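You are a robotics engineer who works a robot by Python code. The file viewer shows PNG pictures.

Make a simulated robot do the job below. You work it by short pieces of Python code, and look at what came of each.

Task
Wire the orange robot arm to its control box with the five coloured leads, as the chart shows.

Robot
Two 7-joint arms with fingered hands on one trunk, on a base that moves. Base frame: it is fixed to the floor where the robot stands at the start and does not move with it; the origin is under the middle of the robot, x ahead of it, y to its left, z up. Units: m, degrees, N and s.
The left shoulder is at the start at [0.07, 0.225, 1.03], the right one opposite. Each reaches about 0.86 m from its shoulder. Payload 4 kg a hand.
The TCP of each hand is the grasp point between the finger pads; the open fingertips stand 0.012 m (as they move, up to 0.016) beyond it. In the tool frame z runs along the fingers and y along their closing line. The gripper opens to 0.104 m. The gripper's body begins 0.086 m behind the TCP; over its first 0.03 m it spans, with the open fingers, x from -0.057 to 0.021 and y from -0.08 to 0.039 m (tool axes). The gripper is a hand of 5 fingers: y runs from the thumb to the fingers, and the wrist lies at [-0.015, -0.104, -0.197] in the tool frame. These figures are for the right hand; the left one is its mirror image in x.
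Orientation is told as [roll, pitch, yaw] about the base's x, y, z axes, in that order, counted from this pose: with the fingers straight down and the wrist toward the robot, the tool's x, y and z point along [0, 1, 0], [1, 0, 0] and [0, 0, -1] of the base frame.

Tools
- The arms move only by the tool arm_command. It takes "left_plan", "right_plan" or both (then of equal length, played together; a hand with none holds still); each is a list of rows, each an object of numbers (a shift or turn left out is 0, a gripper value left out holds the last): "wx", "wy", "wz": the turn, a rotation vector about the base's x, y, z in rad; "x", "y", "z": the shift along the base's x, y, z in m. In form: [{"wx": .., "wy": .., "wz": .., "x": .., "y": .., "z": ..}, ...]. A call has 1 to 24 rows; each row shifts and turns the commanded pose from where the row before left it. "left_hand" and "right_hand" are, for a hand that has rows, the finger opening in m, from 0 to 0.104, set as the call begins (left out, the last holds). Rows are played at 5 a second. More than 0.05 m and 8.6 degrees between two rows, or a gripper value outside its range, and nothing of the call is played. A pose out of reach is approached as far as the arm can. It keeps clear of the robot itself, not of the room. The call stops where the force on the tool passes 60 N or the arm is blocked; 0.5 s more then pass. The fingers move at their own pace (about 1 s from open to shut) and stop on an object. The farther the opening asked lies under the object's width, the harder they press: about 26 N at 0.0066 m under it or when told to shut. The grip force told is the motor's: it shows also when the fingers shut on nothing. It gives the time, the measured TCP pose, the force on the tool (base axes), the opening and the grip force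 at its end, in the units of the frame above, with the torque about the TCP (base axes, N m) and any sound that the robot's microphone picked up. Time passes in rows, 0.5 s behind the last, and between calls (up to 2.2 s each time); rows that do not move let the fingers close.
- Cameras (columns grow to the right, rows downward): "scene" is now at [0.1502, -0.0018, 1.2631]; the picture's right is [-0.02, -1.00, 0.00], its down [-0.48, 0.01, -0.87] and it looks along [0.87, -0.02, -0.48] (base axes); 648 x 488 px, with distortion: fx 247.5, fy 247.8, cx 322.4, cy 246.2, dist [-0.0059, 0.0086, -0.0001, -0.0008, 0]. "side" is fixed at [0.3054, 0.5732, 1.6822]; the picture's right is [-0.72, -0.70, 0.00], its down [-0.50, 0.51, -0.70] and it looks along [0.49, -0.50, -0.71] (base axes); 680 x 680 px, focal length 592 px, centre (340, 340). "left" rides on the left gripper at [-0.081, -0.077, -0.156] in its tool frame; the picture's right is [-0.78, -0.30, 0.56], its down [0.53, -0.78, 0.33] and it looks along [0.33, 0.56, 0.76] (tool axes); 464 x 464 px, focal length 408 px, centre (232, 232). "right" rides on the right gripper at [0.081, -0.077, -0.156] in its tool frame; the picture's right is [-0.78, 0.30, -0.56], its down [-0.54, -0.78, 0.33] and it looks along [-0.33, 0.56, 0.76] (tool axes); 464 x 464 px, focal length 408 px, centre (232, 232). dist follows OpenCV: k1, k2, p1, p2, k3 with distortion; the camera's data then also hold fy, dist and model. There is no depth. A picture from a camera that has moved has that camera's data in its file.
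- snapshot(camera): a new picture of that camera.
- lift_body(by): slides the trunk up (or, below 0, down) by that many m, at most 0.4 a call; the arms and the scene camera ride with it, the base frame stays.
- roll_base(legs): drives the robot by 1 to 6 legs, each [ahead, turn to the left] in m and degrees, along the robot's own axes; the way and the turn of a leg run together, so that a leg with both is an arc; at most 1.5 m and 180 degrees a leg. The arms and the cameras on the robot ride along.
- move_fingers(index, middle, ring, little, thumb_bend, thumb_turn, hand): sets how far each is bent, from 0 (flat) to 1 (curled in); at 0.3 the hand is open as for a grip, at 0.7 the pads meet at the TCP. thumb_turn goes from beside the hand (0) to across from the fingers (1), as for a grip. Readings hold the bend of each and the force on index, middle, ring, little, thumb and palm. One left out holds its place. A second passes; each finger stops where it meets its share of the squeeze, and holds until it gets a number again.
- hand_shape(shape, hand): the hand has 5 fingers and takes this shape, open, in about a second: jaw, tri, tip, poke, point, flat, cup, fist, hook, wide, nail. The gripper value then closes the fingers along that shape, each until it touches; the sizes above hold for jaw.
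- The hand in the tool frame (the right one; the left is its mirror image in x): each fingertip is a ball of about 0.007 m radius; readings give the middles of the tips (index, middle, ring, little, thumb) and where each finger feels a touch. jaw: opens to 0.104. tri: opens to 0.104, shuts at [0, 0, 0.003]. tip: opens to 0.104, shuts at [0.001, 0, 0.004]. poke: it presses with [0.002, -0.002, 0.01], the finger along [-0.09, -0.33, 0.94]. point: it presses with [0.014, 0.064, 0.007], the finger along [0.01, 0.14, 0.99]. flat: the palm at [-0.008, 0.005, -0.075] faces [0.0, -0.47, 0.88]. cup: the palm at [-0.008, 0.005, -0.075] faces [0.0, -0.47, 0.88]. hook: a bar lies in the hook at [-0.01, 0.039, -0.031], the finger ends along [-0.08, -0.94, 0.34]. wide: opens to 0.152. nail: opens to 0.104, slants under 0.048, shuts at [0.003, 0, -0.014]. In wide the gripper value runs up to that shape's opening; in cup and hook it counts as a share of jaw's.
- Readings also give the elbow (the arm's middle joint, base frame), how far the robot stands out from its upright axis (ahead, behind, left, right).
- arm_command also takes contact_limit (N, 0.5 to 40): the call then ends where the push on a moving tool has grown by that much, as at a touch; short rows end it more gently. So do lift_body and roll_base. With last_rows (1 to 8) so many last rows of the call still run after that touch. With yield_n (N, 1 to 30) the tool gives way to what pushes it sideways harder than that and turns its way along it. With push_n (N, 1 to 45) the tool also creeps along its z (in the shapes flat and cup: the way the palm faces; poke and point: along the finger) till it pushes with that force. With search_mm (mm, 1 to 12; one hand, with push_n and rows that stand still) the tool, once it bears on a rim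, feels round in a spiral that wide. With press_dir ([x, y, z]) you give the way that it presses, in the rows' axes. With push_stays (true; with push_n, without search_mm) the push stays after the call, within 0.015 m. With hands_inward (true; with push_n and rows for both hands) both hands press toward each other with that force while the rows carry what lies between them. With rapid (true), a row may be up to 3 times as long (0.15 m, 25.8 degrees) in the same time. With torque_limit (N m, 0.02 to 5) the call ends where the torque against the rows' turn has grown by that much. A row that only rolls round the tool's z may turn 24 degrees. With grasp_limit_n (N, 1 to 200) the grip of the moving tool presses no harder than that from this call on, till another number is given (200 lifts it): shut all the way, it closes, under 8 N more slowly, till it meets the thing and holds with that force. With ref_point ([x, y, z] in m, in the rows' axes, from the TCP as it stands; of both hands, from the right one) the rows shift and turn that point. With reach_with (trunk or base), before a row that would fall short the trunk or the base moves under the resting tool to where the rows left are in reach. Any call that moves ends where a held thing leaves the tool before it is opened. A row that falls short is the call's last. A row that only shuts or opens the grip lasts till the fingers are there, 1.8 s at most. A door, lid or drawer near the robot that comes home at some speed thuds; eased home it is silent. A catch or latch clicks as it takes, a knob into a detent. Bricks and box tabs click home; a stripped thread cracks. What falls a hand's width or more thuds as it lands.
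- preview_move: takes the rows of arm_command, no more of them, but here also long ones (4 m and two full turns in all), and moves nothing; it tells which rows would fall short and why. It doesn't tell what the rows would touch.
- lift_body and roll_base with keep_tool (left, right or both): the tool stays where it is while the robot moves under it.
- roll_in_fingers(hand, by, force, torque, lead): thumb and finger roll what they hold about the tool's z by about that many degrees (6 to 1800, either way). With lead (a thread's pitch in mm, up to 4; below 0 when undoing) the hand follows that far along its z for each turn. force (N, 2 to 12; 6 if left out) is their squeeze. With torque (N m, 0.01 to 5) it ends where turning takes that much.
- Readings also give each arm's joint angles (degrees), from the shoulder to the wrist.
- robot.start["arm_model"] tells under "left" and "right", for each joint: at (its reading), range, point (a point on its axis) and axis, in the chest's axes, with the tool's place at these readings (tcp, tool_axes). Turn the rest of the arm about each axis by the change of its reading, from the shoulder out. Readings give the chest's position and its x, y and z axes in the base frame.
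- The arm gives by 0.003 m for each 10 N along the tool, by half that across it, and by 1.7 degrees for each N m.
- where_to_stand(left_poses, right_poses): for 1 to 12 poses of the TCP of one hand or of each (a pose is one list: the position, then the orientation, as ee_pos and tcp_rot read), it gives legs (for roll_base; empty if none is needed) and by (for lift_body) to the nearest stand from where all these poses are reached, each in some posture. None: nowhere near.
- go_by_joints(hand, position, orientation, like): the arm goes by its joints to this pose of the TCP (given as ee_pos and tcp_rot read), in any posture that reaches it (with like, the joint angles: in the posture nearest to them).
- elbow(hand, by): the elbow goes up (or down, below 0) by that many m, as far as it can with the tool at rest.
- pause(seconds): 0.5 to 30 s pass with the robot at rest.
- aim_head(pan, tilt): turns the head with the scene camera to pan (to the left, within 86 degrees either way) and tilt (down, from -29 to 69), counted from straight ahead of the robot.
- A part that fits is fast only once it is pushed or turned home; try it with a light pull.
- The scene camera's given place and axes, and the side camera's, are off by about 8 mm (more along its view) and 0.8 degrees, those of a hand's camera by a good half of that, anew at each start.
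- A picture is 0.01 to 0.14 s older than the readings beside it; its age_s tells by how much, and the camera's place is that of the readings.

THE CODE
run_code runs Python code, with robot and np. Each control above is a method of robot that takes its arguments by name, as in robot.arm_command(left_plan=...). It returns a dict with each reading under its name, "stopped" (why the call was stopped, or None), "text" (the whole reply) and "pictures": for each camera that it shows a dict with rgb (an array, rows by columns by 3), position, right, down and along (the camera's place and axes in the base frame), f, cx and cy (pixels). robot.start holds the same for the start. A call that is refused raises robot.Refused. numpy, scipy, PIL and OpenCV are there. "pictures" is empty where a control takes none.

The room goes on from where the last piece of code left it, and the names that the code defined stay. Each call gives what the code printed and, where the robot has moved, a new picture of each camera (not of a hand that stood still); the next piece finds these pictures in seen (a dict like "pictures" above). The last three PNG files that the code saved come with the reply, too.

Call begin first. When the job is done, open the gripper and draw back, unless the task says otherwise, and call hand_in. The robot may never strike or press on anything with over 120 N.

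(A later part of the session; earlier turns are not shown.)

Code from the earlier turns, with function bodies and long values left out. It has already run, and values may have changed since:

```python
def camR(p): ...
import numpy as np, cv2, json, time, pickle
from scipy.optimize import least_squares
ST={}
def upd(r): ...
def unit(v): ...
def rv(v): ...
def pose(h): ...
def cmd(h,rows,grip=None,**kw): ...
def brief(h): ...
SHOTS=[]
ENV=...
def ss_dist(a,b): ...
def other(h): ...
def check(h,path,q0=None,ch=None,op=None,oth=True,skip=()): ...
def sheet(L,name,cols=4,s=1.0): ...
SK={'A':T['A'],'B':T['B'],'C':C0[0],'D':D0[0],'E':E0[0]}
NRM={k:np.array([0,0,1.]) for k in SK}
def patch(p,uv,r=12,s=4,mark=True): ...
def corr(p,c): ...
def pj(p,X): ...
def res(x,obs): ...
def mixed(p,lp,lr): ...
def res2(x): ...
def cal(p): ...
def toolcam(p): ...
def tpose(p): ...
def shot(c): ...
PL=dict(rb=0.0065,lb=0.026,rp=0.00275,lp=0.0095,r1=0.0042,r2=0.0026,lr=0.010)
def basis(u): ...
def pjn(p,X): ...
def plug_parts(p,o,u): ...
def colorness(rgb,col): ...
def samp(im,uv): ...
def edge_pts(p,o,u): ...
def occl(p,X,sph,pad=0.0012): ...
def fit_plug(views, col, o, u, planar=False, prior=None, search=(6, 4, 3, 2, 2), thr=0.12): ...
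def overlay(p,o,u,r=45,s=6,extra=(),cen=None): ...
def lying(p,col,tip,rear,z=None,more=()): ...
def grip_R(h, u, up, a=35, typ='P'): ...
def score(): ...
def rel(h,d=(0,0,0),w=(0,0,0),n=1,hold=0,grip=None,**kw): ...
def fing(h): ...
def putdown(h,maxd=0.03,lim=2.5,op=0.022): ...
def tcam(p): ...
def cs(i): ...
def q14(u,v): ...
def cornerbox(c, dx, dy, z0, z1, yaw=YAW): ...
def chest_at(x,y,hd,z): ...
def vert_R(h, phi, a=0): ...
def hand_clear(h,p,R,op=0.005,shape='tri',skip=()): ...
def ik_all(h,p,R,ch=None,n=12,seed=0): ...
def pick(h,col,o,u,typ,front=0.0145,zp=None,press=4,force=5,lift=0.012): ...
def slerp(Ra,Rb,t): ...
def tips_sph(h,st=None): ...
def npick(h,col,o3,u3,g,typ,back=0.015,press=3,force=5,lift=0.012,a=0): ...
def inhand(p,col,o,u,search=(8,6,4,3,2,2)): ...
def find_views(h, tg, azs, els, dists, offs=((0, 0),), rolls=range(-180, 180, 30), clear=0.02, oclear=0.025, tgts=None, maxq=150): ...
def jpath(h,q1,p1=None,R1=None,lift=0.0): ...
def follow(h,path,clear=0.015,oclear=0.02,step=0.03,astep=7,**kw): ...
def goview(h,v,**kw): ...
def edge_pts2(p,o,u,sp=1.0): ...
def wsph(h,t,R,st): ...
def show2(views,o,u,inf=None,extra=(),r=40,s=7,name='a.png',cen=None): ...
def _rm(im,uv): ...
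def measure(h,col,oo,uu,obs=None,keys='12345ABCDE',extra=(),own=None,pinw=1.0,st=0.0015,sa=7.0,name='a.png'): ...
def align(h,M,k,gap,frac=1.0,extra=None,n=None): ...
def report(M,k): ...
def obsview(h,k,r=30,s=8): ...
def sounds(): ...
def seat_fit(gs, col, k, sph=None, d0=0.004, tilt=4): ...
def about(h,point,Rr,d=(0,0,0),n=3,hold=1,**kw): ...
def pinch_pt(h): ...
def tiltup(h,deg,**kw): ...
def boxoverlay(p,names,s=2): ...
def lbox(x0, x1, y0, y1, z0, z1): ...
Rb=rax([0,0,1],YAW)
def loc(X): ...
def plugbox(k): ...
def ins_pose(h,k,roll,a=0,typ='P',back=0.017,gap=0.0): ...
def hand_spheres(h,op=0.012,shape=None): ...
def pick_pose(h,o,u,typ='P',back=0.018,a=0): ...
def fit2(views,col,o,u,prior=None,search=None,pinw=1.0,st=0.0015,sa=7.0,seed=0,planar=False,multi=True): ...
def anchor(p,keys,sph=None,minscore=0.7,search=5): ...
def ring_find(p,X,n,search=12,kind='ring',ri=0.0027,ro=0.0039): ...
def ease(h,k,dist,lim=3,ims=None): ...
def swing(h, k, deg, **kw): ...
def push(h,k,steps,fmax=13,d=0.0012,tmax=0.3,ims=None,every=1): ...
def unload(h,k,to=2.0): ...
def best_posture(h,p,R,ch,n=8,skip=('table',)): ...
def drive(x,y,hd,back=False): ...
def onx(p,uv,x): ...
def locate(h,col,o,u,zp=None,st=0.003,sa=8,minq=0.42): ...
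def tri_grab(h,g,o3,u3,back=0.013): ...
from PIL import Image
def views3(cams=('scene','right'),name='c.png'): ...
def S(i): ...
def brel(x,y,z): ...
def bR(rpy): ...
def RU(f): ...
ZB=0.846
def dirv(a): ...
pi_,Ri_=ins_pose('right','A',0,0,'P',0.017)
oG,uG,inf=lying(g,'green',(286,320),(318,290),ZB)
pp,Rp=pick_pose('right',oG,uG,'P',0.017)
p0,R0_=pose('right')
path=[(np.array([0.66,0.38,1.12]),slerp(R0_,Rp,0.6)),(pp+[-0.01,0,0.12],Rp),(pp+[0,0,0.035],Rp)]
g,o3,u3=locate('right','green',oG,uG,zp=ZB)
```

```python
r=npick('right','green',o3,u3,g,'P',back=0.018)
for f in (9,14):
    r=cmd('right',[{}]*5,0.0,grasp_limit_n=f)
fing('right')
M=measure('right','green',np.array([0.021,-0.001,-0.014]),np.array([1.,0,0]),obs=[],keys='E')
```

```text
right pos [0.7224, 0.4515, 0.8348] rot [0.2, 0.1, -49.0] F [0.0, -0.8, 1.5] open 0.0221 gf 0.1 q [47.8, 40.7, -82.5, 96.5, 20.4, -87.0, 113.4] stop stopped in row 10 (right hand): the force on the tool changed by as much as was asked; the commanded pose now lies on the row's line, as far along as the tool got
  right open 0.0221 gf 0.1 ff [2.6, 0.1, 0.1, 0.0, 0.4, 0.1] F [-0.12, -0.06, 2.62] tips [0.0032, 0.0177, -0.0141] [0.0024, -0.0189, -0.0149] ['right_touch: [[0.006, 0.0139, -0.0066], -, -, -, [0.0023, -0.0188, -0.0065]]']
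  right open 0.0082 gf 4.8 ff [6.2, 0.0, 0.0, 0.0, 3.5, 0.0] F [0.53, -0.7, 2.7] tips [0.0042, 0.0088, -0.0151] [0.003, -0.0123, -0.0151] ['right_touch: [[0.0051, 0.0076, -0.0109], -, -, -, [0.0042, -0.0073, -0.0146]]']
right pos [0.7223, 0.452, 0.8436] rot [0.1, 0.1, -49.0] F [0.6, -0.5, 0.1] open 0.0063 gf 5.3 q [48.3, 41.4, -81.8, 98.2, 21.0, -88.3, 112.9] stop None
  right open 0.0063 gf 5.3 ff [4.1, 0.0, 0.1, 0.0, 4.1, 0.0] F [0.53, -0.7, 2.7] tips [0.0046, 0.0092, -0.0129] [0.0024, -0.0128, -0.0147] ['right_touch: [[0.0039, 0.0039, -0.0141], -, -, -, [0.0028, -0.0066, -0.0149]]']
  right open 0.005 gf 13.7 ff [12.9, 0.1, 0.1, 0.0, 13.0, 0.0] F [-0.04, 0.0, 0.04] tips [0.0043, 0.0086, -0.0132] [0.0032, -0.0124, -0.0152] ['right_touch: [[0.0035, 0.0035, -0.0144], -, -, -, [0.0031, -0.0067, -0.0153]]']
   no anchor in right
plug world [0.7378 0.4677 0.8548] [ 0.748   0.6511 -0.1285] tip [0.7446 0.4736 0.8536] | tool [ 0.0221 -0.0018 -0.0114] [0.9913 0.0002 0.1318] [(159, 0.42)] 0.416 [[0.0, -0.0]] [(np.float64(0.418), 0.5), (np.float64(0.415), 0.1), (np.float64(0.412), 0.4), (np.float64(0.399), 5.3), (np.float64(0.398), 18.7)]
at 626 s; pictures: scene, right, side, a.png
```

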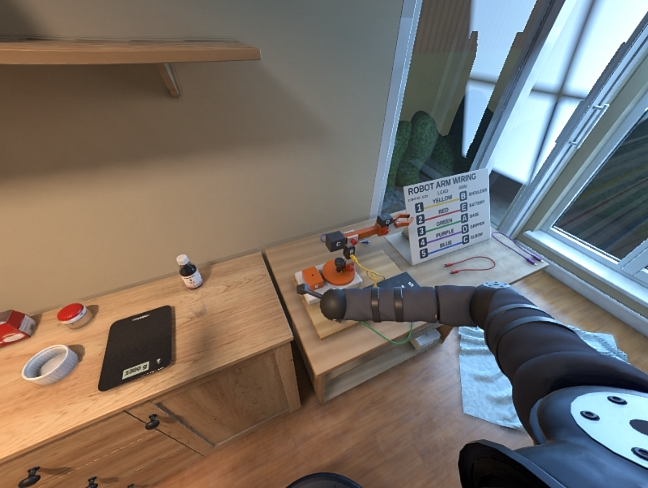

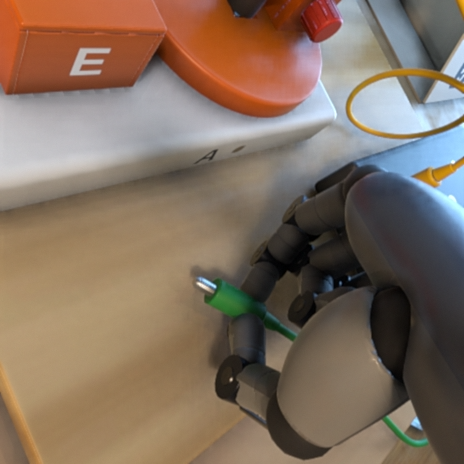

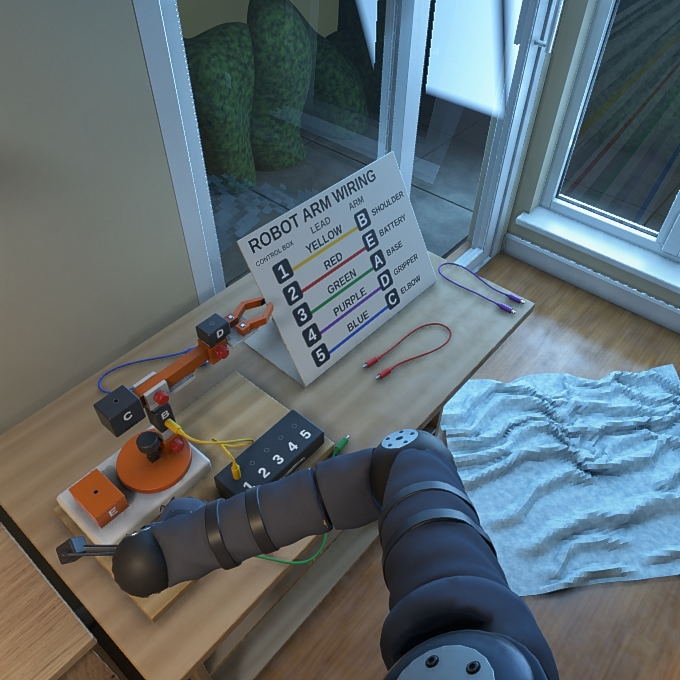

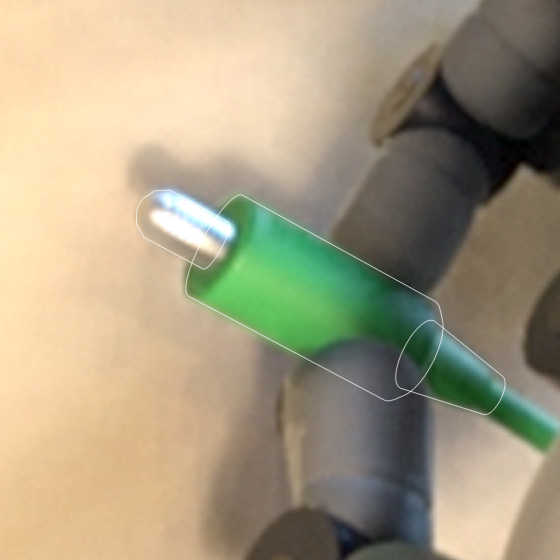

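```python
def pose_for(h,M,k,roll,gap):
    # hand pose that sets the held plug on the socket's axis, its pin tip 'gap' before the face
    a=np.degrees(np.arcsin(M['uu'][2])); _,R=ins_pose(h,k,roll,a)
    u=-NRM[k]; w=np.cross(R@M['uu'],u); R=rv(w)@R
    return SK[k]-u*(gap+PL['lp'])-R@M['oo'],R
p,R=pose_for('right',M,'A',-5,0.014); p0,R0_=pose('right')
print(hand_clear('right',*pose_for('right',M,'A',-5,-0.009),0.005,'nail',skip=('ycable',)))
path=[(p0+[0,0,0.012],R0_),(p+[-0.012,0.006,0.008],R),(p,R)]
print(check('right',path,skip=('ycable',)))
ENV.pop('ycable',None)
follow('right',path,clear=0.005,step=0.01,astep=4)
V=find_views('left',SK['A']+NRM['A']*0.008,[95,105,115,125,135,150],[8,15,25],[0.24,0.3],offs=((0,0),(-12,0),(12,0)),clear=0.025,tgts=[SK['A']+NRM['A']*0.001,SK['A']+NRM['A']*0.016])
print(len(V))
for v in sorted(V,key=lambda v:v['dq'])[:25]: print(v['az'],v['el'],v['d'],v['roll'],v['off'],round(v['dq']),v['p'].round(3),v['q'].round())
```

```text
(0.0083, 'board:21')
{'ik': np.float64(0.0002), 'env': 0.0083, 'what': 'board:21', 'other': 0.326, 'q': array([  47.,   31.,  -74.,   81.,   21., -102.,  137.])}
right pos [0.7556, 0.4132, 0.8415] rot [7.3, -4.9, -86.4] F [-0.1, 0.7, 0.3] open 0.0048 gf 14.3 q [46.5, 31.4, -72.9, 80.9, 20.5, -102.5, 136.1] stop None
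1
115 25 0.3 30 (12, 0) 99 [0.79  0.54  0.894] [  70.    2. -122.   49.   46.   29.   46.]
at 629 s; pictures: scene, right, side
```

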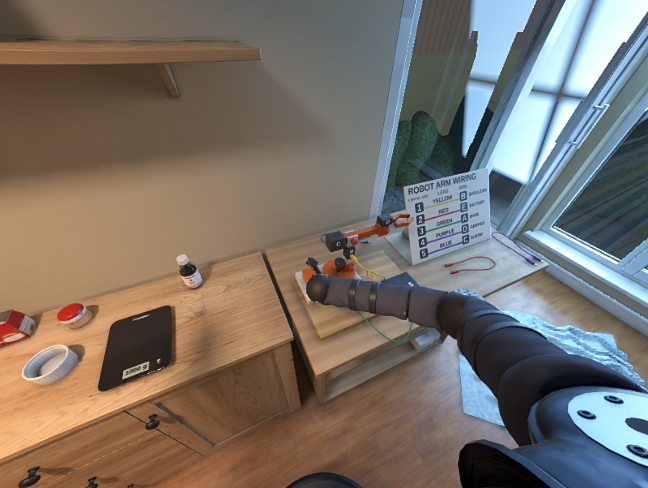

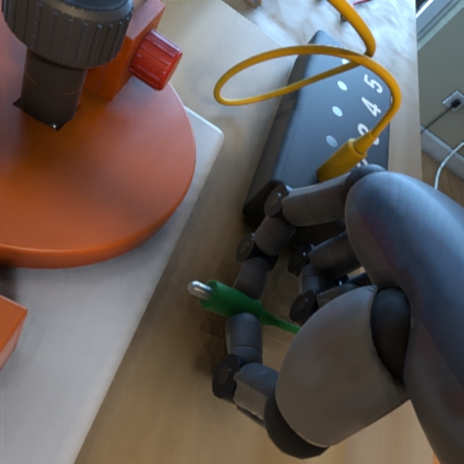

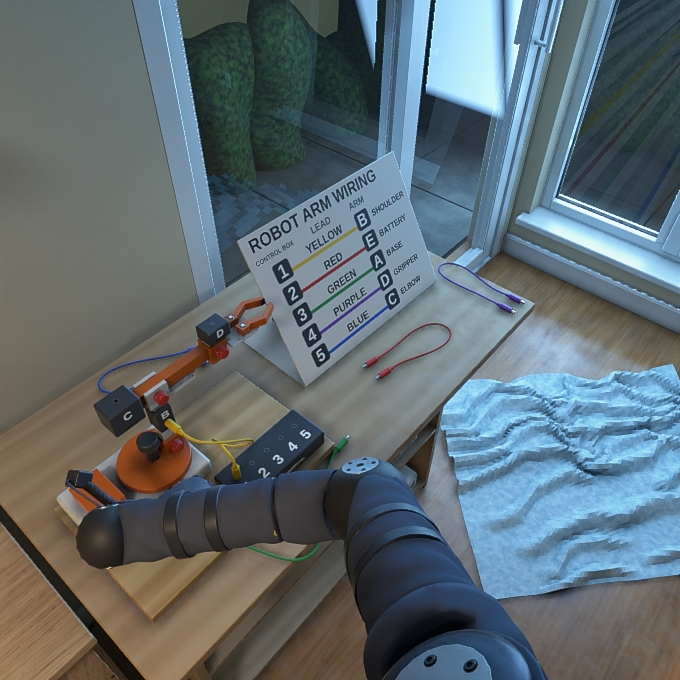

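```python
t0=time.time()
V=find_views('left',SK['A']+NRM['A']*0.008,[100,108,116,125],[5,12,20],[0.26,0.31,0.36],offs=((0,0),(-18,0),(18,0),(0,-18),(18,-18),(-18,-18),(18,18)),rolls=range(-180,180,20),clear=0.02,oclear=0.02,tgts=[SK['A']+NRM['A']*0.001,SK['A']+NRM['A']*0.016],maxq=170)
print(len(V),time.time()-t0)
for v in sorted(V,key=lambda v:(v['d'],v['el']))[:40]: print(v['az'],v['el'],v['d'],v['roll'],v['off'],round(v['dq']),v['p'].round(3),v['q'].round())
```

```text
365 15.98938798904419
100 5 0.31 -180 (-18, -18) 159 [0.822 0.57  0.96 ] [  55.    7. -108.   65.  -75.  -40.    4.]
100 5 0.31 -160 (18, -18) 91 [0.685 0.547 0.936] [ 26.  10. -59.  66. 139. -40.  79.]
100 5 0.31 -140 (0, -18) 100 [0.71  0.542 0.939] [ 22.   1. -49.  53. 151. -44.  41.]
100 5 0.31 80 (18, -18) 108 [0.863 0.581 0.907] [ 51.   0. -72.  28. -14.  47.  12.]
100 5 0.31 100 (18, -18) 116 [0.845 0.575 0.938] [ 44.   6. -59.  48. -32.  40.   2.]
100 5 0.31 140 (18, 18) 94 [0.71  0.534 0.886] [  66.    8. -113.   62.   -9.   34.  -35.]
100 5 0.31 160 (18, 0) 138 [0.728 0.536 0.92 ] [ 40.  13. -72.  70. -54.  30. -37.]
108 5 0.31 -160 (18, -18) 93 [0.668 0.531 0.936] [ 18.   8. -55.  73. 133. -30.  79.]
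108 5 0.31 60 (18, 0) 115 [0.808 0.559 0.899] [ 50.  -3. -78.  22.  -4.  59.  24.]
108 5 0.31 60 (18, -18) 99 [0.845 0.595 0.871] [ 45.   4. -68.  38. -14.  35.  29.]
108 5 0.31 80 (18, 0) 95 [0.794 0.553 0.917] [ 49.   6. -78.  44. -11.  46.  11.]
108 5 0.31 80 (18, -18) 116 [0.84  0.589 0.907] [ 39.   7. -57.  53. -32.  30.  20.]
108 5 0.31 100 (18, -18) 132 [0.823 0.581 0.938] [ 33.   8. -50.  64. -49.  28.  11.]
108 5 0.31 120 (0, -18) 121 [0.825 0.575 0.913] [ 47.  13. -81.  69. -37.  -0.   2.]
108 5 0.31 140 (18, 18) 93 [0.695 0.522 0.886] [  64.   10. -111.   72.  -10.   19.  -33.]
108 5 0.31 160 (18, 0) 140 [0.712 0.526 0.92 ] [ 40.  15. -79.  78. -56.  13. -31.]
116 5 0.31 -160 (18, -18) 100 [0.654 0.513 0.936] [  7.   2. -47.  76. 118. -25.  82.]
116 5 0.31 -140 (0, -18) 129 [0.679 0.515 0.939] [ 36.   4. -98.  63.  72.  44. 152.]
116 5 0.31 40 (18, 0) 103 [0.794 0.565 0.877] [ 39.  -0. -57.  33. -17.  49.  39.]
116 5 0.31 60 (18, 0) 105 [0.788 0.56  0.899] [ 38.   6. -61.  49. -22.  40.  27.]
116 5 0.31 60 (18, -18) 122 [0.82  0.6   0.871] [ 31.   7. -51.  57. -39.  22.  39.]
116 5 0.31 80 (18, -18) 136 [0.816 0.595 0.907] [ 28.   7. -48.  67. -52.  19.  30.]
116 5 0.31 120 (18, 18) 93 [0.691 0.51  0.905] [  58.   11. -102.   73.  -10.   20.  -19.]
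116 5 0.31 140 (18, 18) 95 [0.682 0.507 0.886] [  61.   10. -109.   78.  -11.    5.  -31.]
116 5 0.31 160 (18, 0) 136 [0.698 0.514 0.92 ] [ 44.  14. -92.  82. -53.  -6. -26.]
100 12 0.31 60 (18, -18) 119 [0.87  0.582 0.889] [  61.   -5. -112.   17.   22.   47.   31.]
100 12 0.31 80 (18, -18) 96 [0.864 0.574 0.924] [ 60.   5. -93.  41.   4.  34.  13.]
100 12 0.31 140 (18, 18) 100 [0.711 0.529 0.901] [  80.    1. -132.   66.   14.   31.  -40.]
108 12 0.31 -180 (18, 0) 122 [0.699 0.516 0.918] [  58.   13. -106.   83.  -38.   -7.  -47.]
108 12 0.31 40 (18, 0) 118 [0.815 0.559 0.892] [ 55.  -5. -99.  19.  18.  56.  42.]
108 12 0.31 40 (18, -18) 99 [0.838 0.597 0.853] [  57.    5. -101.   38.   20.   30.   41.]
108 12 0.31 60 (18, 0) 98 [0.81  0.553 0.914] [ 58.   4. -97.  39.  11.  45.  25.]
108 12 0.31 60 (18, -18) 92 [0.846 0.592 0.889] [ 55.  10. -88.  49.   4.  22.  28.]
108 12 0.31 80 (18, -18) 96 [0.842 0.583 0.924] [ 51.  12. -80.  60. -12.  17.  19.]
108 12 0.31 100 (0, -18) 92 [0.835 0.577 0.9  ] [  66.   10. -105.   64.   11.    1.   -2.]
108 12 0.31 140 (18, 18) 98 [0.696 0.517 0.901] [  78.    3. -127.   75.   16.   16.  -41.]
116 12 0.31 -140 (18, -18) 124 [0.639 0.501 0.921] [ 36.  13. -92.  79.  71.  13. 146.]
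116 12 0.31 20 (18, 0) 98 [0.793 0.566 0.87 ] [ 42.   4. -71.  39.  -2.  38.  54.]
116 12 0.31 20 (18, 18) 113 [0.781 0.545 0.924] [ 43.  -4. -66.  24.  -1.  62.  49.]
116 12 0.31 40 (18, 0) 94 [0.795 0.562 0.892] [ 44.   7. -74.  48.  -5.  34.  42.]
at 629 s; pictures: none, as the robot has not moved
```

```python
v=[v for v in V if (v['az'],v['el'],v['d'],v['roll'],v['off'])==(108,12,0.31,60,(18,-18))][0]
goview('left',v)
M=measure('right','green',M['oo'],M['uu'],keys='2345AE',extra=[SK['A']]); report(M,'A')
```

```text
left pos [0.847, 0.5905, 0.8893] rot [31.4, -34.3, -90.8] F [1.2, 0.2, 0.6] open 0.0224 gf 0.0 q [60.5, 8.7, -102.2, 48.6, 29.2, 24.7, 14.4] stop None
   no anchor in right
   no anchor in left
plug world [0.7767 0.4177 0.8578] [0.991  0.0572 0.1209] tip [0.7856 0.4182 0.8589] | tool [ 0.0235 -0.0015 -0.0136] [0.9998 0.0165 0.0092] [(157, 0.46), (92, 0.54)] 0.492 [[-1.3, 0.3], [-0.0, -0.4]] [(np.float64(0.494), 0.2), (np.float64(0.492), 0.1), (np.float64(0.491), 0.2), (np.float64(0.489), 0.1), (np.float64(0.487), 0.2)]
   tip-socket mm [-12.91  -1.92   2.9 ] depth -13.0 lateral 3.1 tilt 6.9
at 637 s; pictures: scene, left, side, a.png
```

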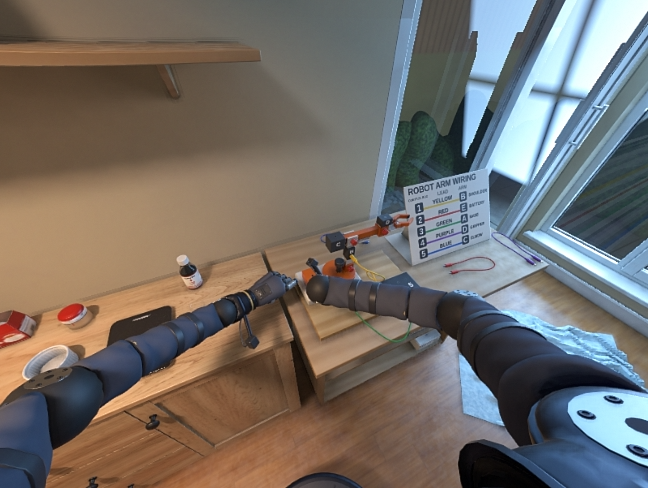

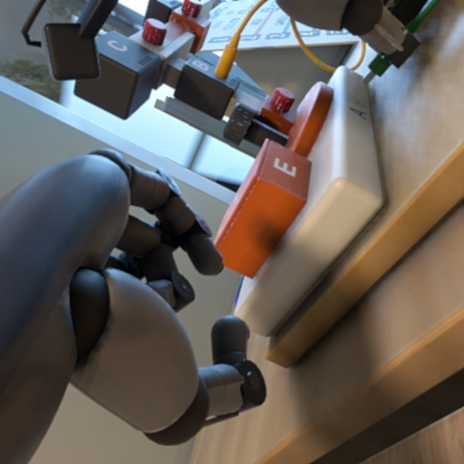

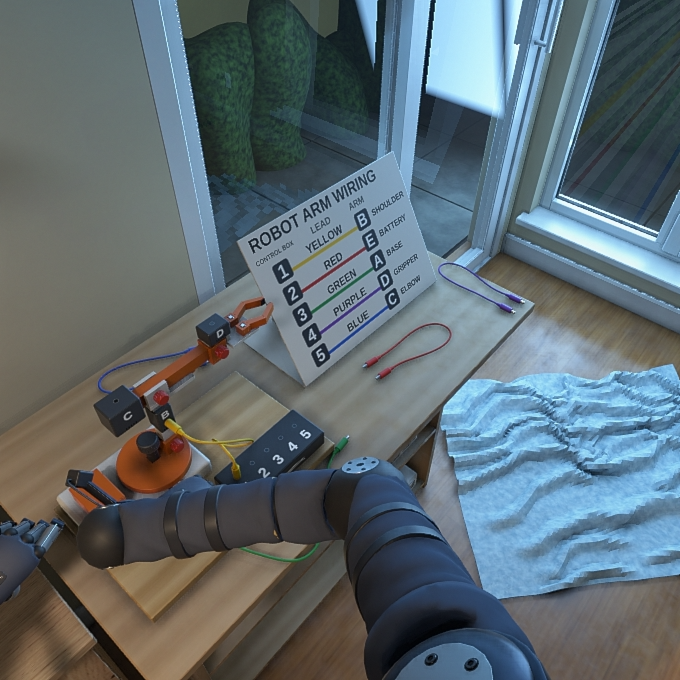

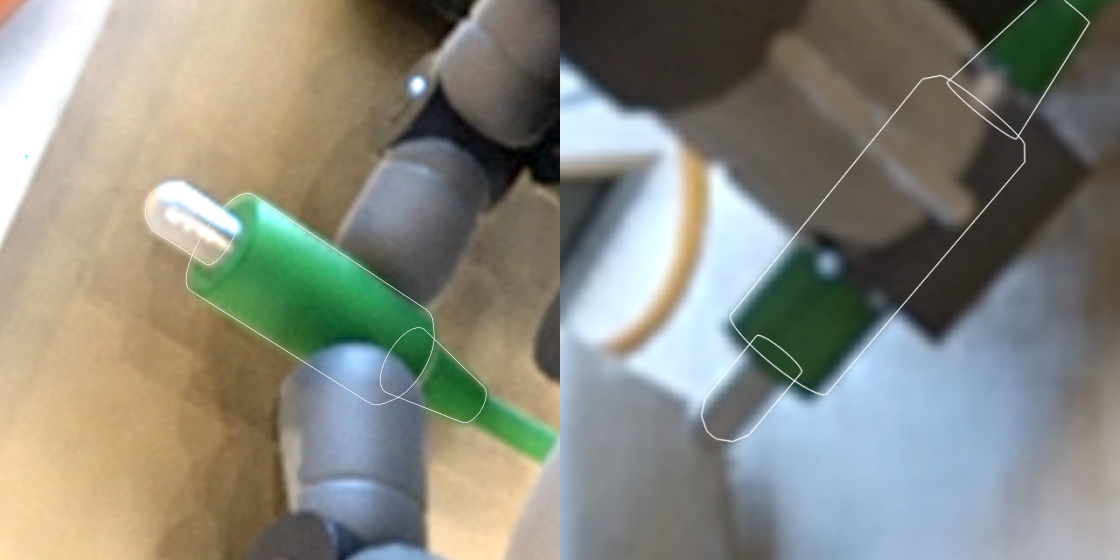

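```python
align('right',M,'A',0.008,0.8)
M=measure('right','green',M['oo'],M['uu'],keys='2345AE',extra=[SK['A']]); report(M,'A')
def ringpts(k,r=0.0035,n=24):
    e1,e2=basis(NRM[k]); th=np.linspace(0,2*np.pi,n,endpoint=False); return SK[k]+r*(np.outer(np.cos(th),e1)+np.outer(np.sin(th),e2))
def sockview(p,k,r=25,s=14,gain=True):
    uv=pjn(p,SK[k])[0]; a=patch(p,uv,r,s,False).astype(np.float32)
    if gain: lo,hi=np.percentile(a,1),np.percentile(a,99); a=(a-lo)/(hi-lo)*255
    a=a.clip(0,255).astype(np.uint8); b=a.copy()
    cv2.polylines(b,[np.round(((pjn(p,ringpts(k))-uv)*s+r*s)*16).astype(np.int32)],True,(0,255,255),1,cv2.LINE_AA,4)
    return [a,b]
sheet(sockview(M['views'][1][0],'A'),'b.png',2)
```

```text
align d [3.4 1.3 0.1] deg 5.6 clear (0.0078, 'board:21')
   no anchor in right
   anchor left [('A', 0.76)] [-0.7 -0.3  0.1]
plug world [0.78   0.4213 0.8561] [0.9891 0.1422 0.0375] tip [0.7889 0.4226 0.8565] | tool [ 0.0219 -0.0035 -0.0148] [ 0.9976 -0.0685 -0.007 ] [(149, 0.47), (91, 0.46)] 0.457 [[-2.7, -0.1], [-0.0, -0.1]] [(np.float64(0.456), 0.1), (np.float64(0.456), 0.2), (np.float64(0.455), 0.1), (np.float64(0.453), 0.2), (np.float64(0.453), 0.5)]
   tip-socket mm [-9.62  2.43  0.48] depth -9.5 lateral 3.0 tilt 5.2
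at 638 s; pictures: scene, right, side, a.png, b.png
```

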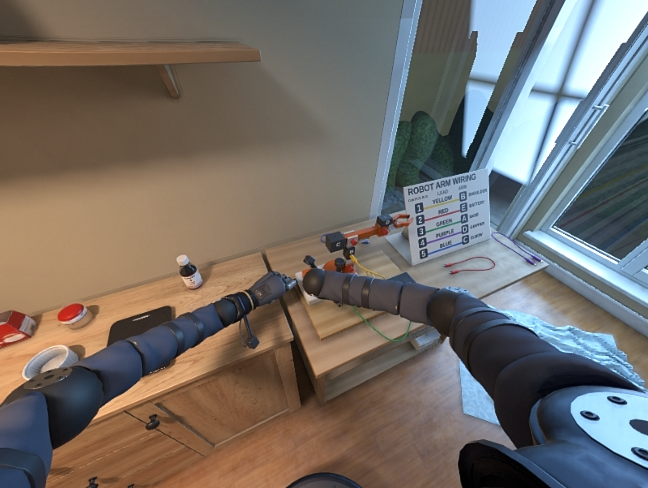

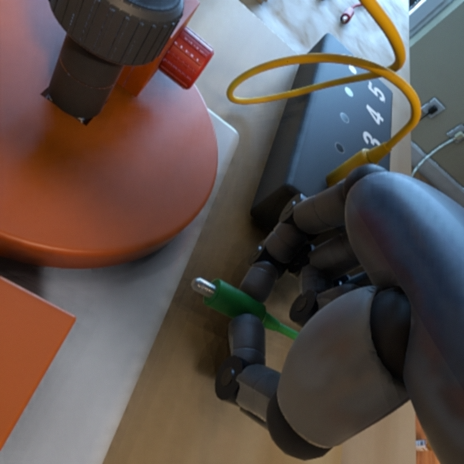

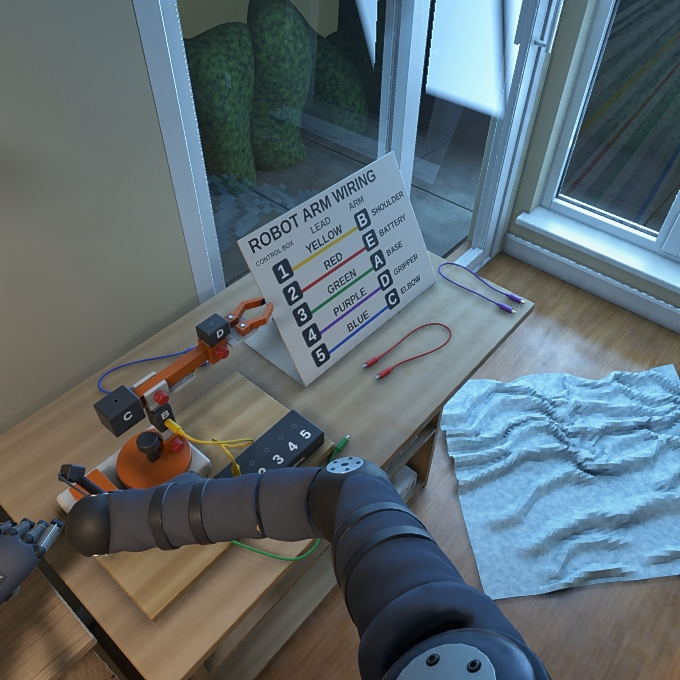

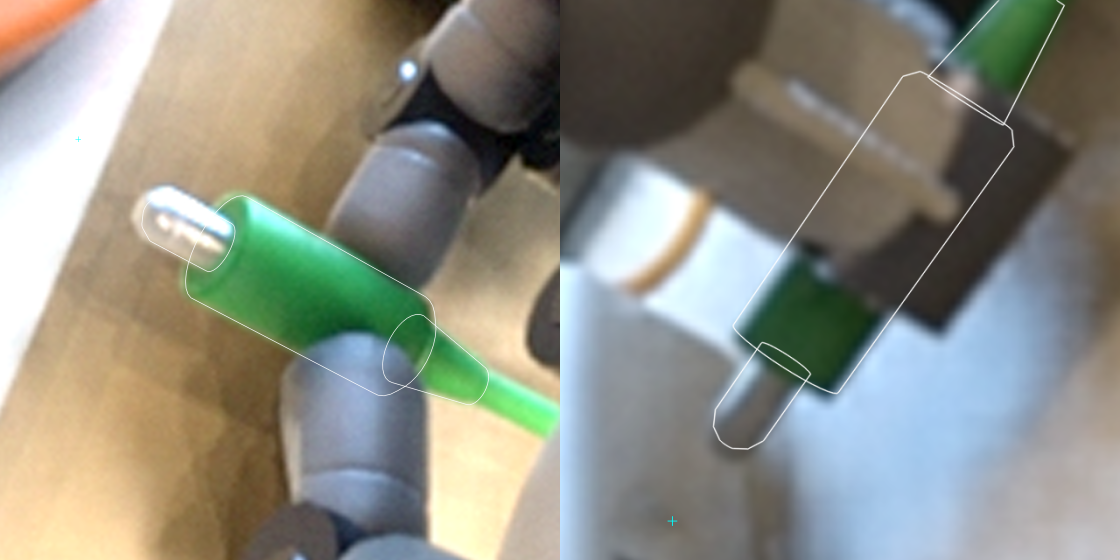

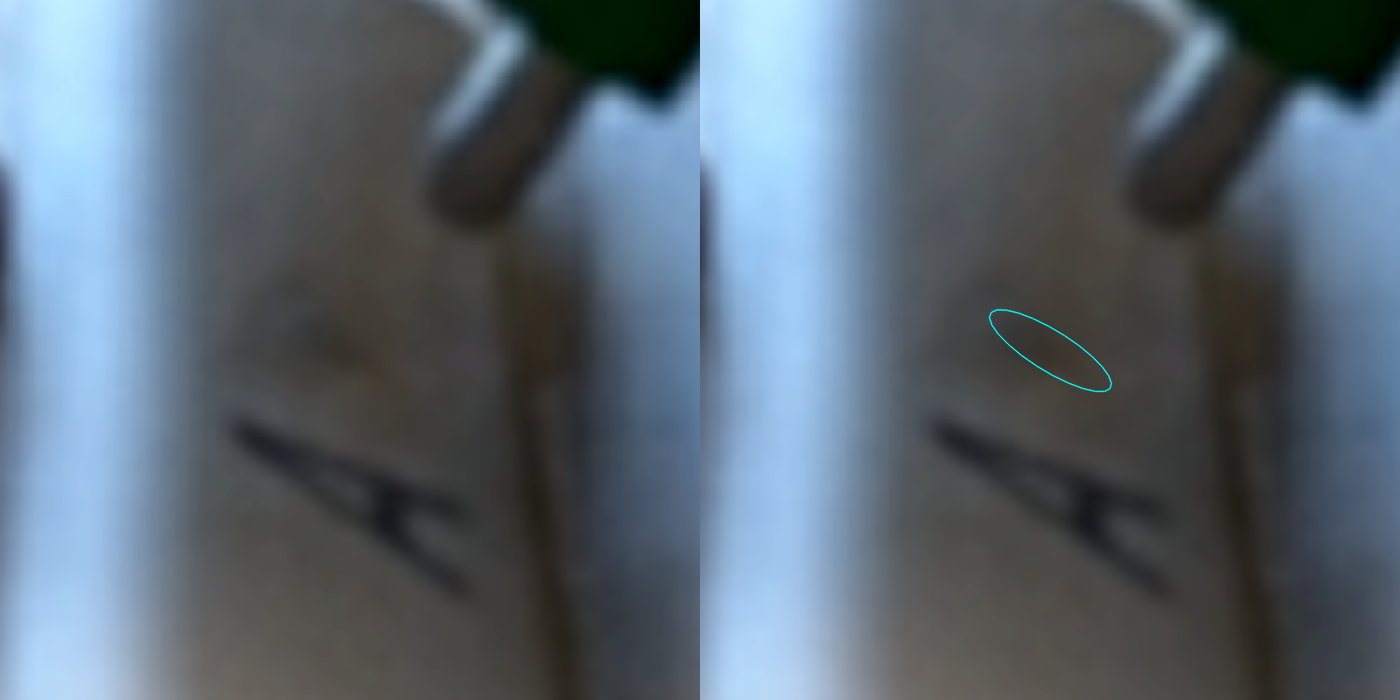

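```python
fing('right')
own=SHOTS[-1]; gR=shot('right'); gL=shot('left')
t,R=pose('right')
for oo,uu in [([0.0235,-0.0015,-0.0136],[1,0.0165,0.009]),([0.0219,-0.0035,-0.0148],[0.9976,-0.0685,-0.007]),([0.0228,-0.0027,-0.0143],[1,-0.04,0])]:
    tip=t+R@(np.array(oo)+0.009*unit(uu)); print(((tip-SK['A'])@Rb*1000).round(1), (R@unit(uu))@Rb)
ims=[]
for k in '2345': ims+=[sockview(gR,k,12,14)[1]]
sheet(ims,'b.png',4)
print(ST['right_ee_pos'],ST['right_tcp_rot'])
```

```text
right open 0.0046 gf 13.8 ff [13.9, 0.1, 0.0, 0.0, 13.7, 0.1] F [-0.13, -0.29, 0.24] tips [0.0044, 0.0079, -0.0135] [0.0026, -0.0118, -0.0149] ['right_touch: [[0.0039, 0.0041, -0.0139], -, -, -, [0.0029, -0.0071, -0.0153]]']
[-8.3  0.1 -0.4] [ 0.9996 -0.0026  0.029 ]
[-10.    2.9   0.7] [0.9958 0.0834 0.0373]
[-9.1  1.8  0.2] [0.998  0.0544 0.0329]
[0.7585, 0.4148, 0.8411] [2.1, -5.1, -85.9]
at 638 s; pictures: b.png
```

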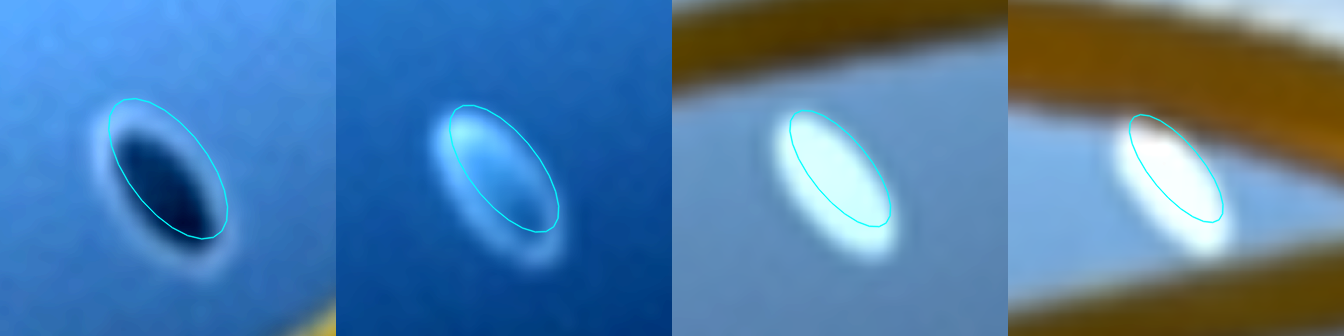

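```python
def anchor_px(p,ob,sig=0.0002):
    def mk(x):
        q=dict(p); q['position']=np.array(p['position'])+x[:3]; q['right'],q['down'],q['along']=(rv(x[3:])@camR(p)).T; q['sig']=sig; return q
    so=least_squares(lambda x:np.r_[np.concatenate([(pjn(mk(x),X)[0]-uv)/0.3 for X,uv in ob]),x[:3]/0.0008,x[3:]/0.002],np.zeros(6),x_scale=1e-3)
    print('   anchor',p['cam'],(so.x[:3]*1000).round(1),np.degrees(so.x[3:]).round(2)); return mk(so.x)
def fitviews(h,col,own,ao,obs,oo,uu,extra=(),sa=4,pinw=1.0,name='a.png'):
    q=toolcam(own); R=camR(ao)@camR(q).T; t=ao['position']-R@q['position']
    sp=wsph(h,t,R,own['st']); views=[(ao,sp)]+[(g,sp) for g in obs]
    tp=np.array(own['st'][h+'_fingertips']); m=t+R@((tp[0]+tp[4])/2); ax=R@unit(tp[0]-tp[4])
    def prior(o,u):
        c=o+u*((m-o)*u).sum(1,keepdims=True); return (((c-m)/0.0012)**2).sum(1)+(u@ax/0.12)**2
    o,u,inf=fit2(views,col,t+R@np.array(oo),R@unit(uu),prior,pinw=pinw,sa=sa)
    oo,uu=R.T@(o-t),R.T@u
    print('plug world',o,u,'tip',o+u*PL['lp'],'| tool',oo,uu,inf['n'],inf['rms'],inf['med'])
    show2(views,o,u,inf,extra,name=name)
    return dict(o=o,u=u,oo=oo,uu=uu,t=t,R=R,views=views,tip=o+u*PL['lp'],m=m)
offs={'2':(-0.45,1.3),'3':(-0.4,1.45),'4':(-0.3,1.2),'5':(-0.1,1.3)}
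aR=anchor_px(gR,[(SK[k],pjn(gR,SK[k])[0]+offs[k]) for k in offs],0.0005)
aL=anchor(gL,'A')
M2=fitviews('right','green',gR,aR,[aL],[0.0228,-0.0027,-0.0143],[1,-0.04,0],[SK['A']],pinw=2.0); report(M2,'A'); print((M2['tip']-SK['A'])@Rb*1000)
```

```text
anchor right [ 0.2 -0.3  0.5] [-0.02  0.01  0.06]
   anchor left [('A', 0.75)] [-0.7 -0.3  0.1]
plug world [0.7809 0.4204 0.8554] [ 0.9932  0.1154 -0.0167] tip [0.7898 0.4214 0.8553] | tool [ 0.0224 -0.003  -0.0136] [ 0.9977 -0.0454  0.0494] [(155, 0.63), (84, 0.6)] 0.613 [[-1.8, 0.2], [-0.0, -0.2]]
   tip-socket mm [-8.73  1.28 -0.71] depth -8.6 lateral 1.9 tilt 3.3
[-8.6386  1.8044 -0.7103]
at 638 s; pictures: a.png
```

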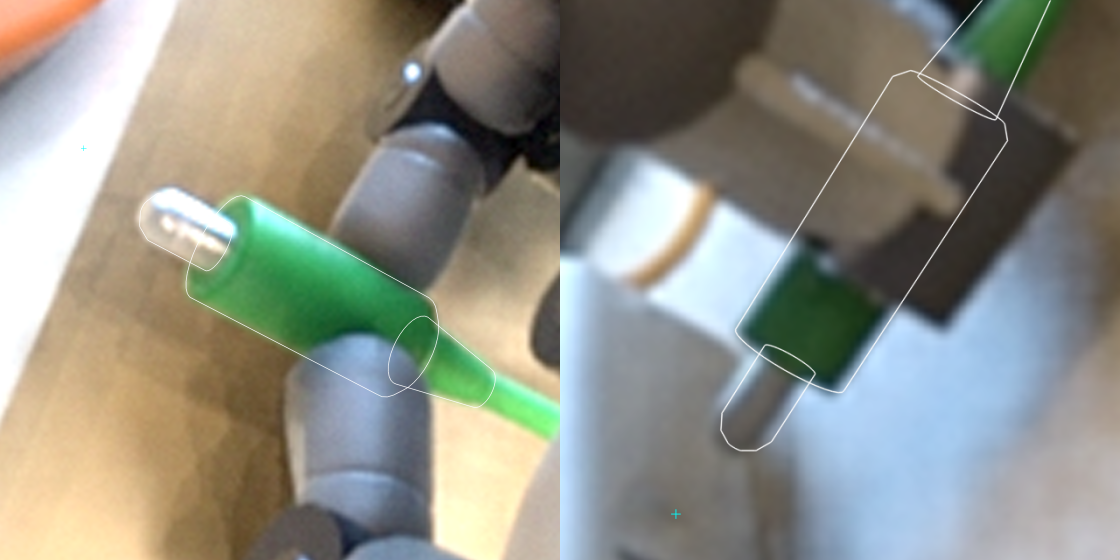

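```python
M3=dict(M2); M3['tip']=SK['A']+Rb@np.array([-8.8,1.7,-0.2])/1000; M3['u']=Rb@unit([0.998,0.052,0.02])
align('right',M3,'A',0.004,0.8)
ims=[obsview('right','A',30,6)]
s=ease('right','A',0.005,3,ims)
if not s: s=ease('right','A',0.005,3,ims)
sheet(ims,'a.png',3)
```

```text
align d [ 4.4 -0.1  0.7] deg 2.6 clear (0.0081, 'board:21')
  ease [0.7682, 0.4144, 0.8422] F [-0.84, -0.08, 0.36] T [0.02, -0.05, 0.0] [14.8, 0.0, 0.1, 0.1, 13.9, 0.0] 
  ease [0.7706, 0.4148, 0.8432] F [-2.07, 0.13, 0.21] T [0.01, -0.03, 0.04] [13.9, 0.0, 0.1, 0.0, 13.9, 0.1] stopped
at 645 s; pictures: scene, right, side, a.png
```

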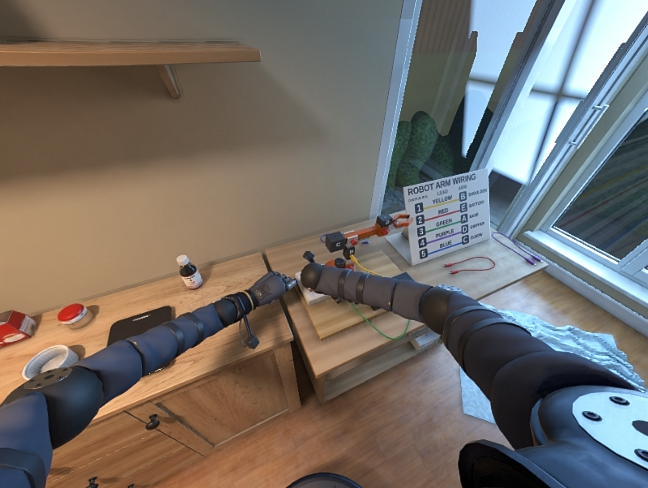

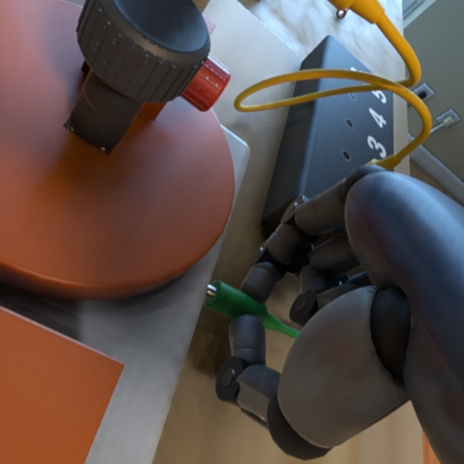

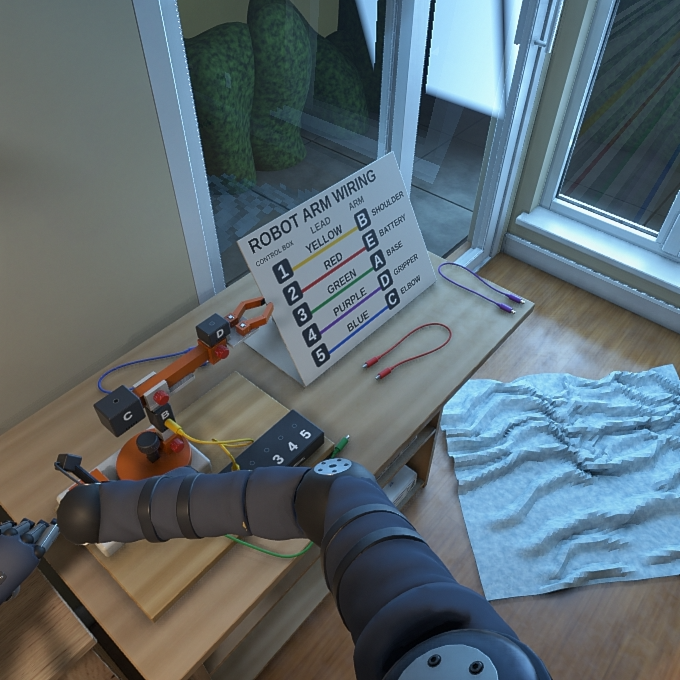

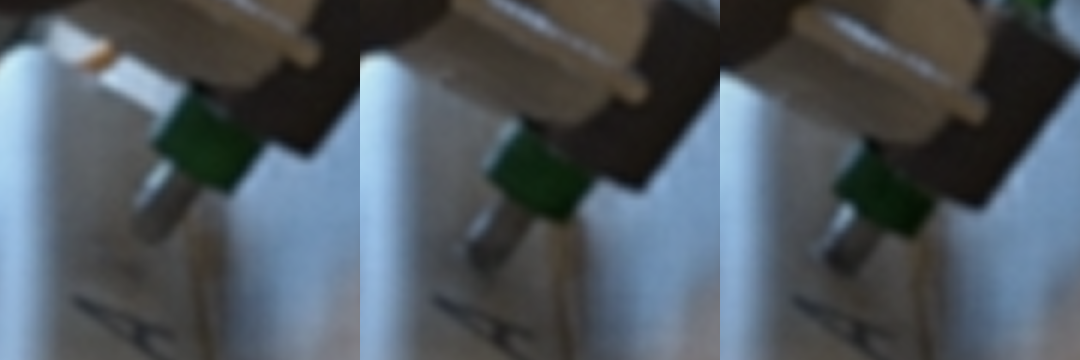

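```python
for f in (19,24): cmd('right',[{}]*5,0.0,grasp_limit_n=f)
fing('right')
swing('right','A',4)
ims=[]
push('right','A',10,fmax=15,ims=ims); sheet(ims,'a.png',5)
```

```text
right open 0.0047 gf 24.0 ff [21.1, 0.0, 0.0, 0.0, 21.4, 0.0] F [-2.92, 0.38, -0.08] tips [0.0044, 0.0079, -0.0135] [0.0035, -0.0128, -0.0156] ['right_touch: [[0.0024, 0.0039, -0.0128], -, -, -, [0.0029, -0.0065, -0.0154]]']
  push 0 pos -26.5 Fax 3.8 lat [-0.   0.2  0.2] T [-0.03 -0.    0.02] [21.6, 0.1, 0.0, 0.1, 21.8, 0.1] 0.0047 []
  push 1 pos -27.4 Fax 4.8 lat [-0.   0.1  0.1] T [0.03 0.01 0.01] [21.9, 0.0, 0.0, 0.0, 21.5, 0.0] 0.0047 []
  push 2 pos -26.4 Fax 6.1 lat [ 0.  -0.  -0.6] T [-0.05  0.03  0.04] [21.5, 0.0, 0.1, 0.1, 21.6, 0.0] 0.0047 []
  push 3 pos -25.9 Fax 7.8 lat [-0.   0.2 -0.2] T [-0.01  0.03  0.04] [21.5, 0.0, 0.1, 0.0, 21.5, 0.0] 0.0047 []
  push 4 pos -26.1 Fax 8.0 lat [ 0.  -0.1  0.1] T [0.02 0.01 0.02] [21.3, 0.0, 0.1, 0.0, 21.4, 0.0] 0.0047 []
  push 5 pos -25.6 Fax 9.8 lat [-0.   0.2  0.4] T [-0.04  0.    0.01] [21.3, 0.1, 0.1, 0.0, 21.7, 0.0] 0.0047 []
  push 6 pos -25.0 Fax 12.1 lat [-0.   0.2 -0.1] T [ 0.01 -0.01 -0.  ] [21.1, 0.0, 0.0, 0.0, 21.6, 0.0] 0.0047 []
  push 7 pos -24.7 Fax 13.2 lat [ 0.  -0.1  0.5] T [-0.    0.04 -0.02] [21.1, 0.0, 0.0, 0.0, 21.8, 0.1] 0.0047 []
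  push 8 pos -24.0 Fax 15.0 lat [ 0.  -0.6 -0.1] T [ 0.04 -0.01 -0.05] [21.2, 0.0, 0.0, 0.0, 21.6, 0.1] 0.0047 []
at 657 s; pictures: scene, right, side, a.png
```

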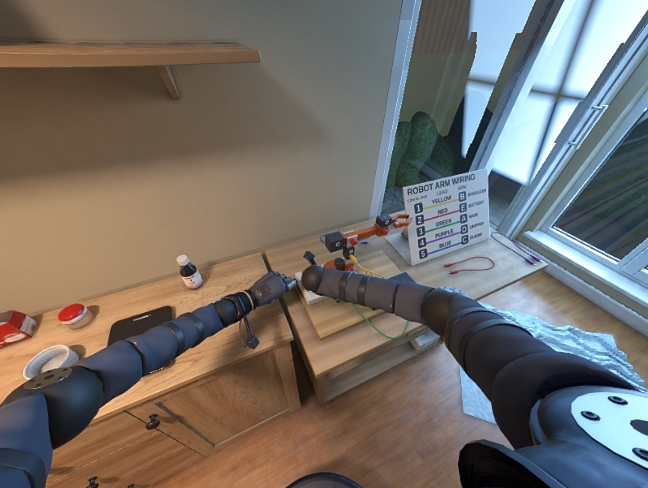

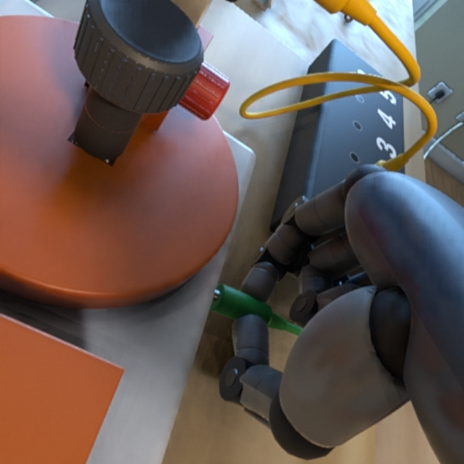

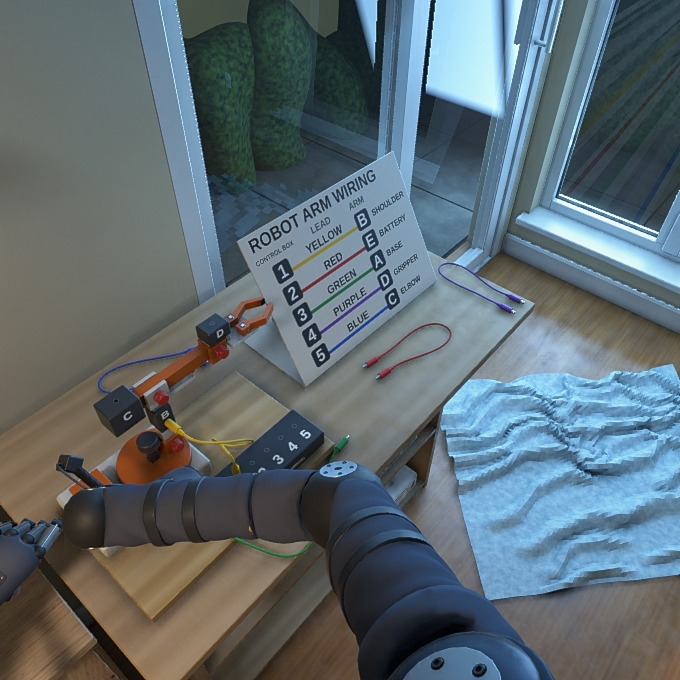

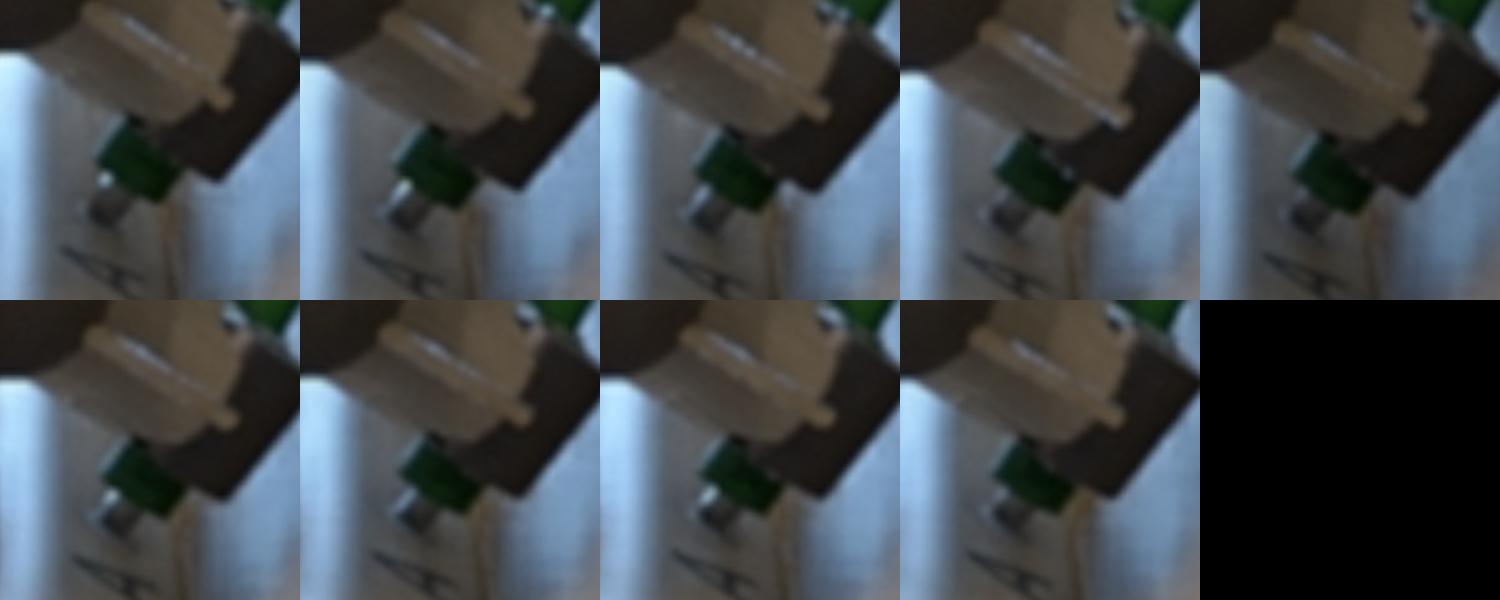

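```python
M=measure('right','green',M2['oo'],M2['uu'],keys='2345',extra=[SK['A']],sa=4); report(M,'A'); print(M['u']@Rb)
```

```text
anchor right [('2', 0.73), ('3', 0.74)] [ 0.3 -0.1 -0.1]
   no anchor in left
plug world [0.7941 0.4208 0.8597] [0.9599 0.2138 0.1812] tip [0.8027 0.4227 0.8613] | tool [ 0.0203 -0.0053 -0.0171] [ 0.9796 -0.1671 -0.1118] [(133, 0.31), (75, 0.41)] 0.348 [[0.0, 0.1], [-0.4, 0.1]] [(np.float64(0.348), 0.2), (np.float64(0.33), 10.7), (np.float64(0.327), 10.4), (np.float64(0.326), 10.6), (np.float64(0.326), 10.4)]
   tip-socket mm [4.2  2.51 5.34] depth 4.3 lateral 5.8 tilt 13.8
[0.971  0.1557 0.1812]
at 657 s; pictures: scene, side, a.png
```

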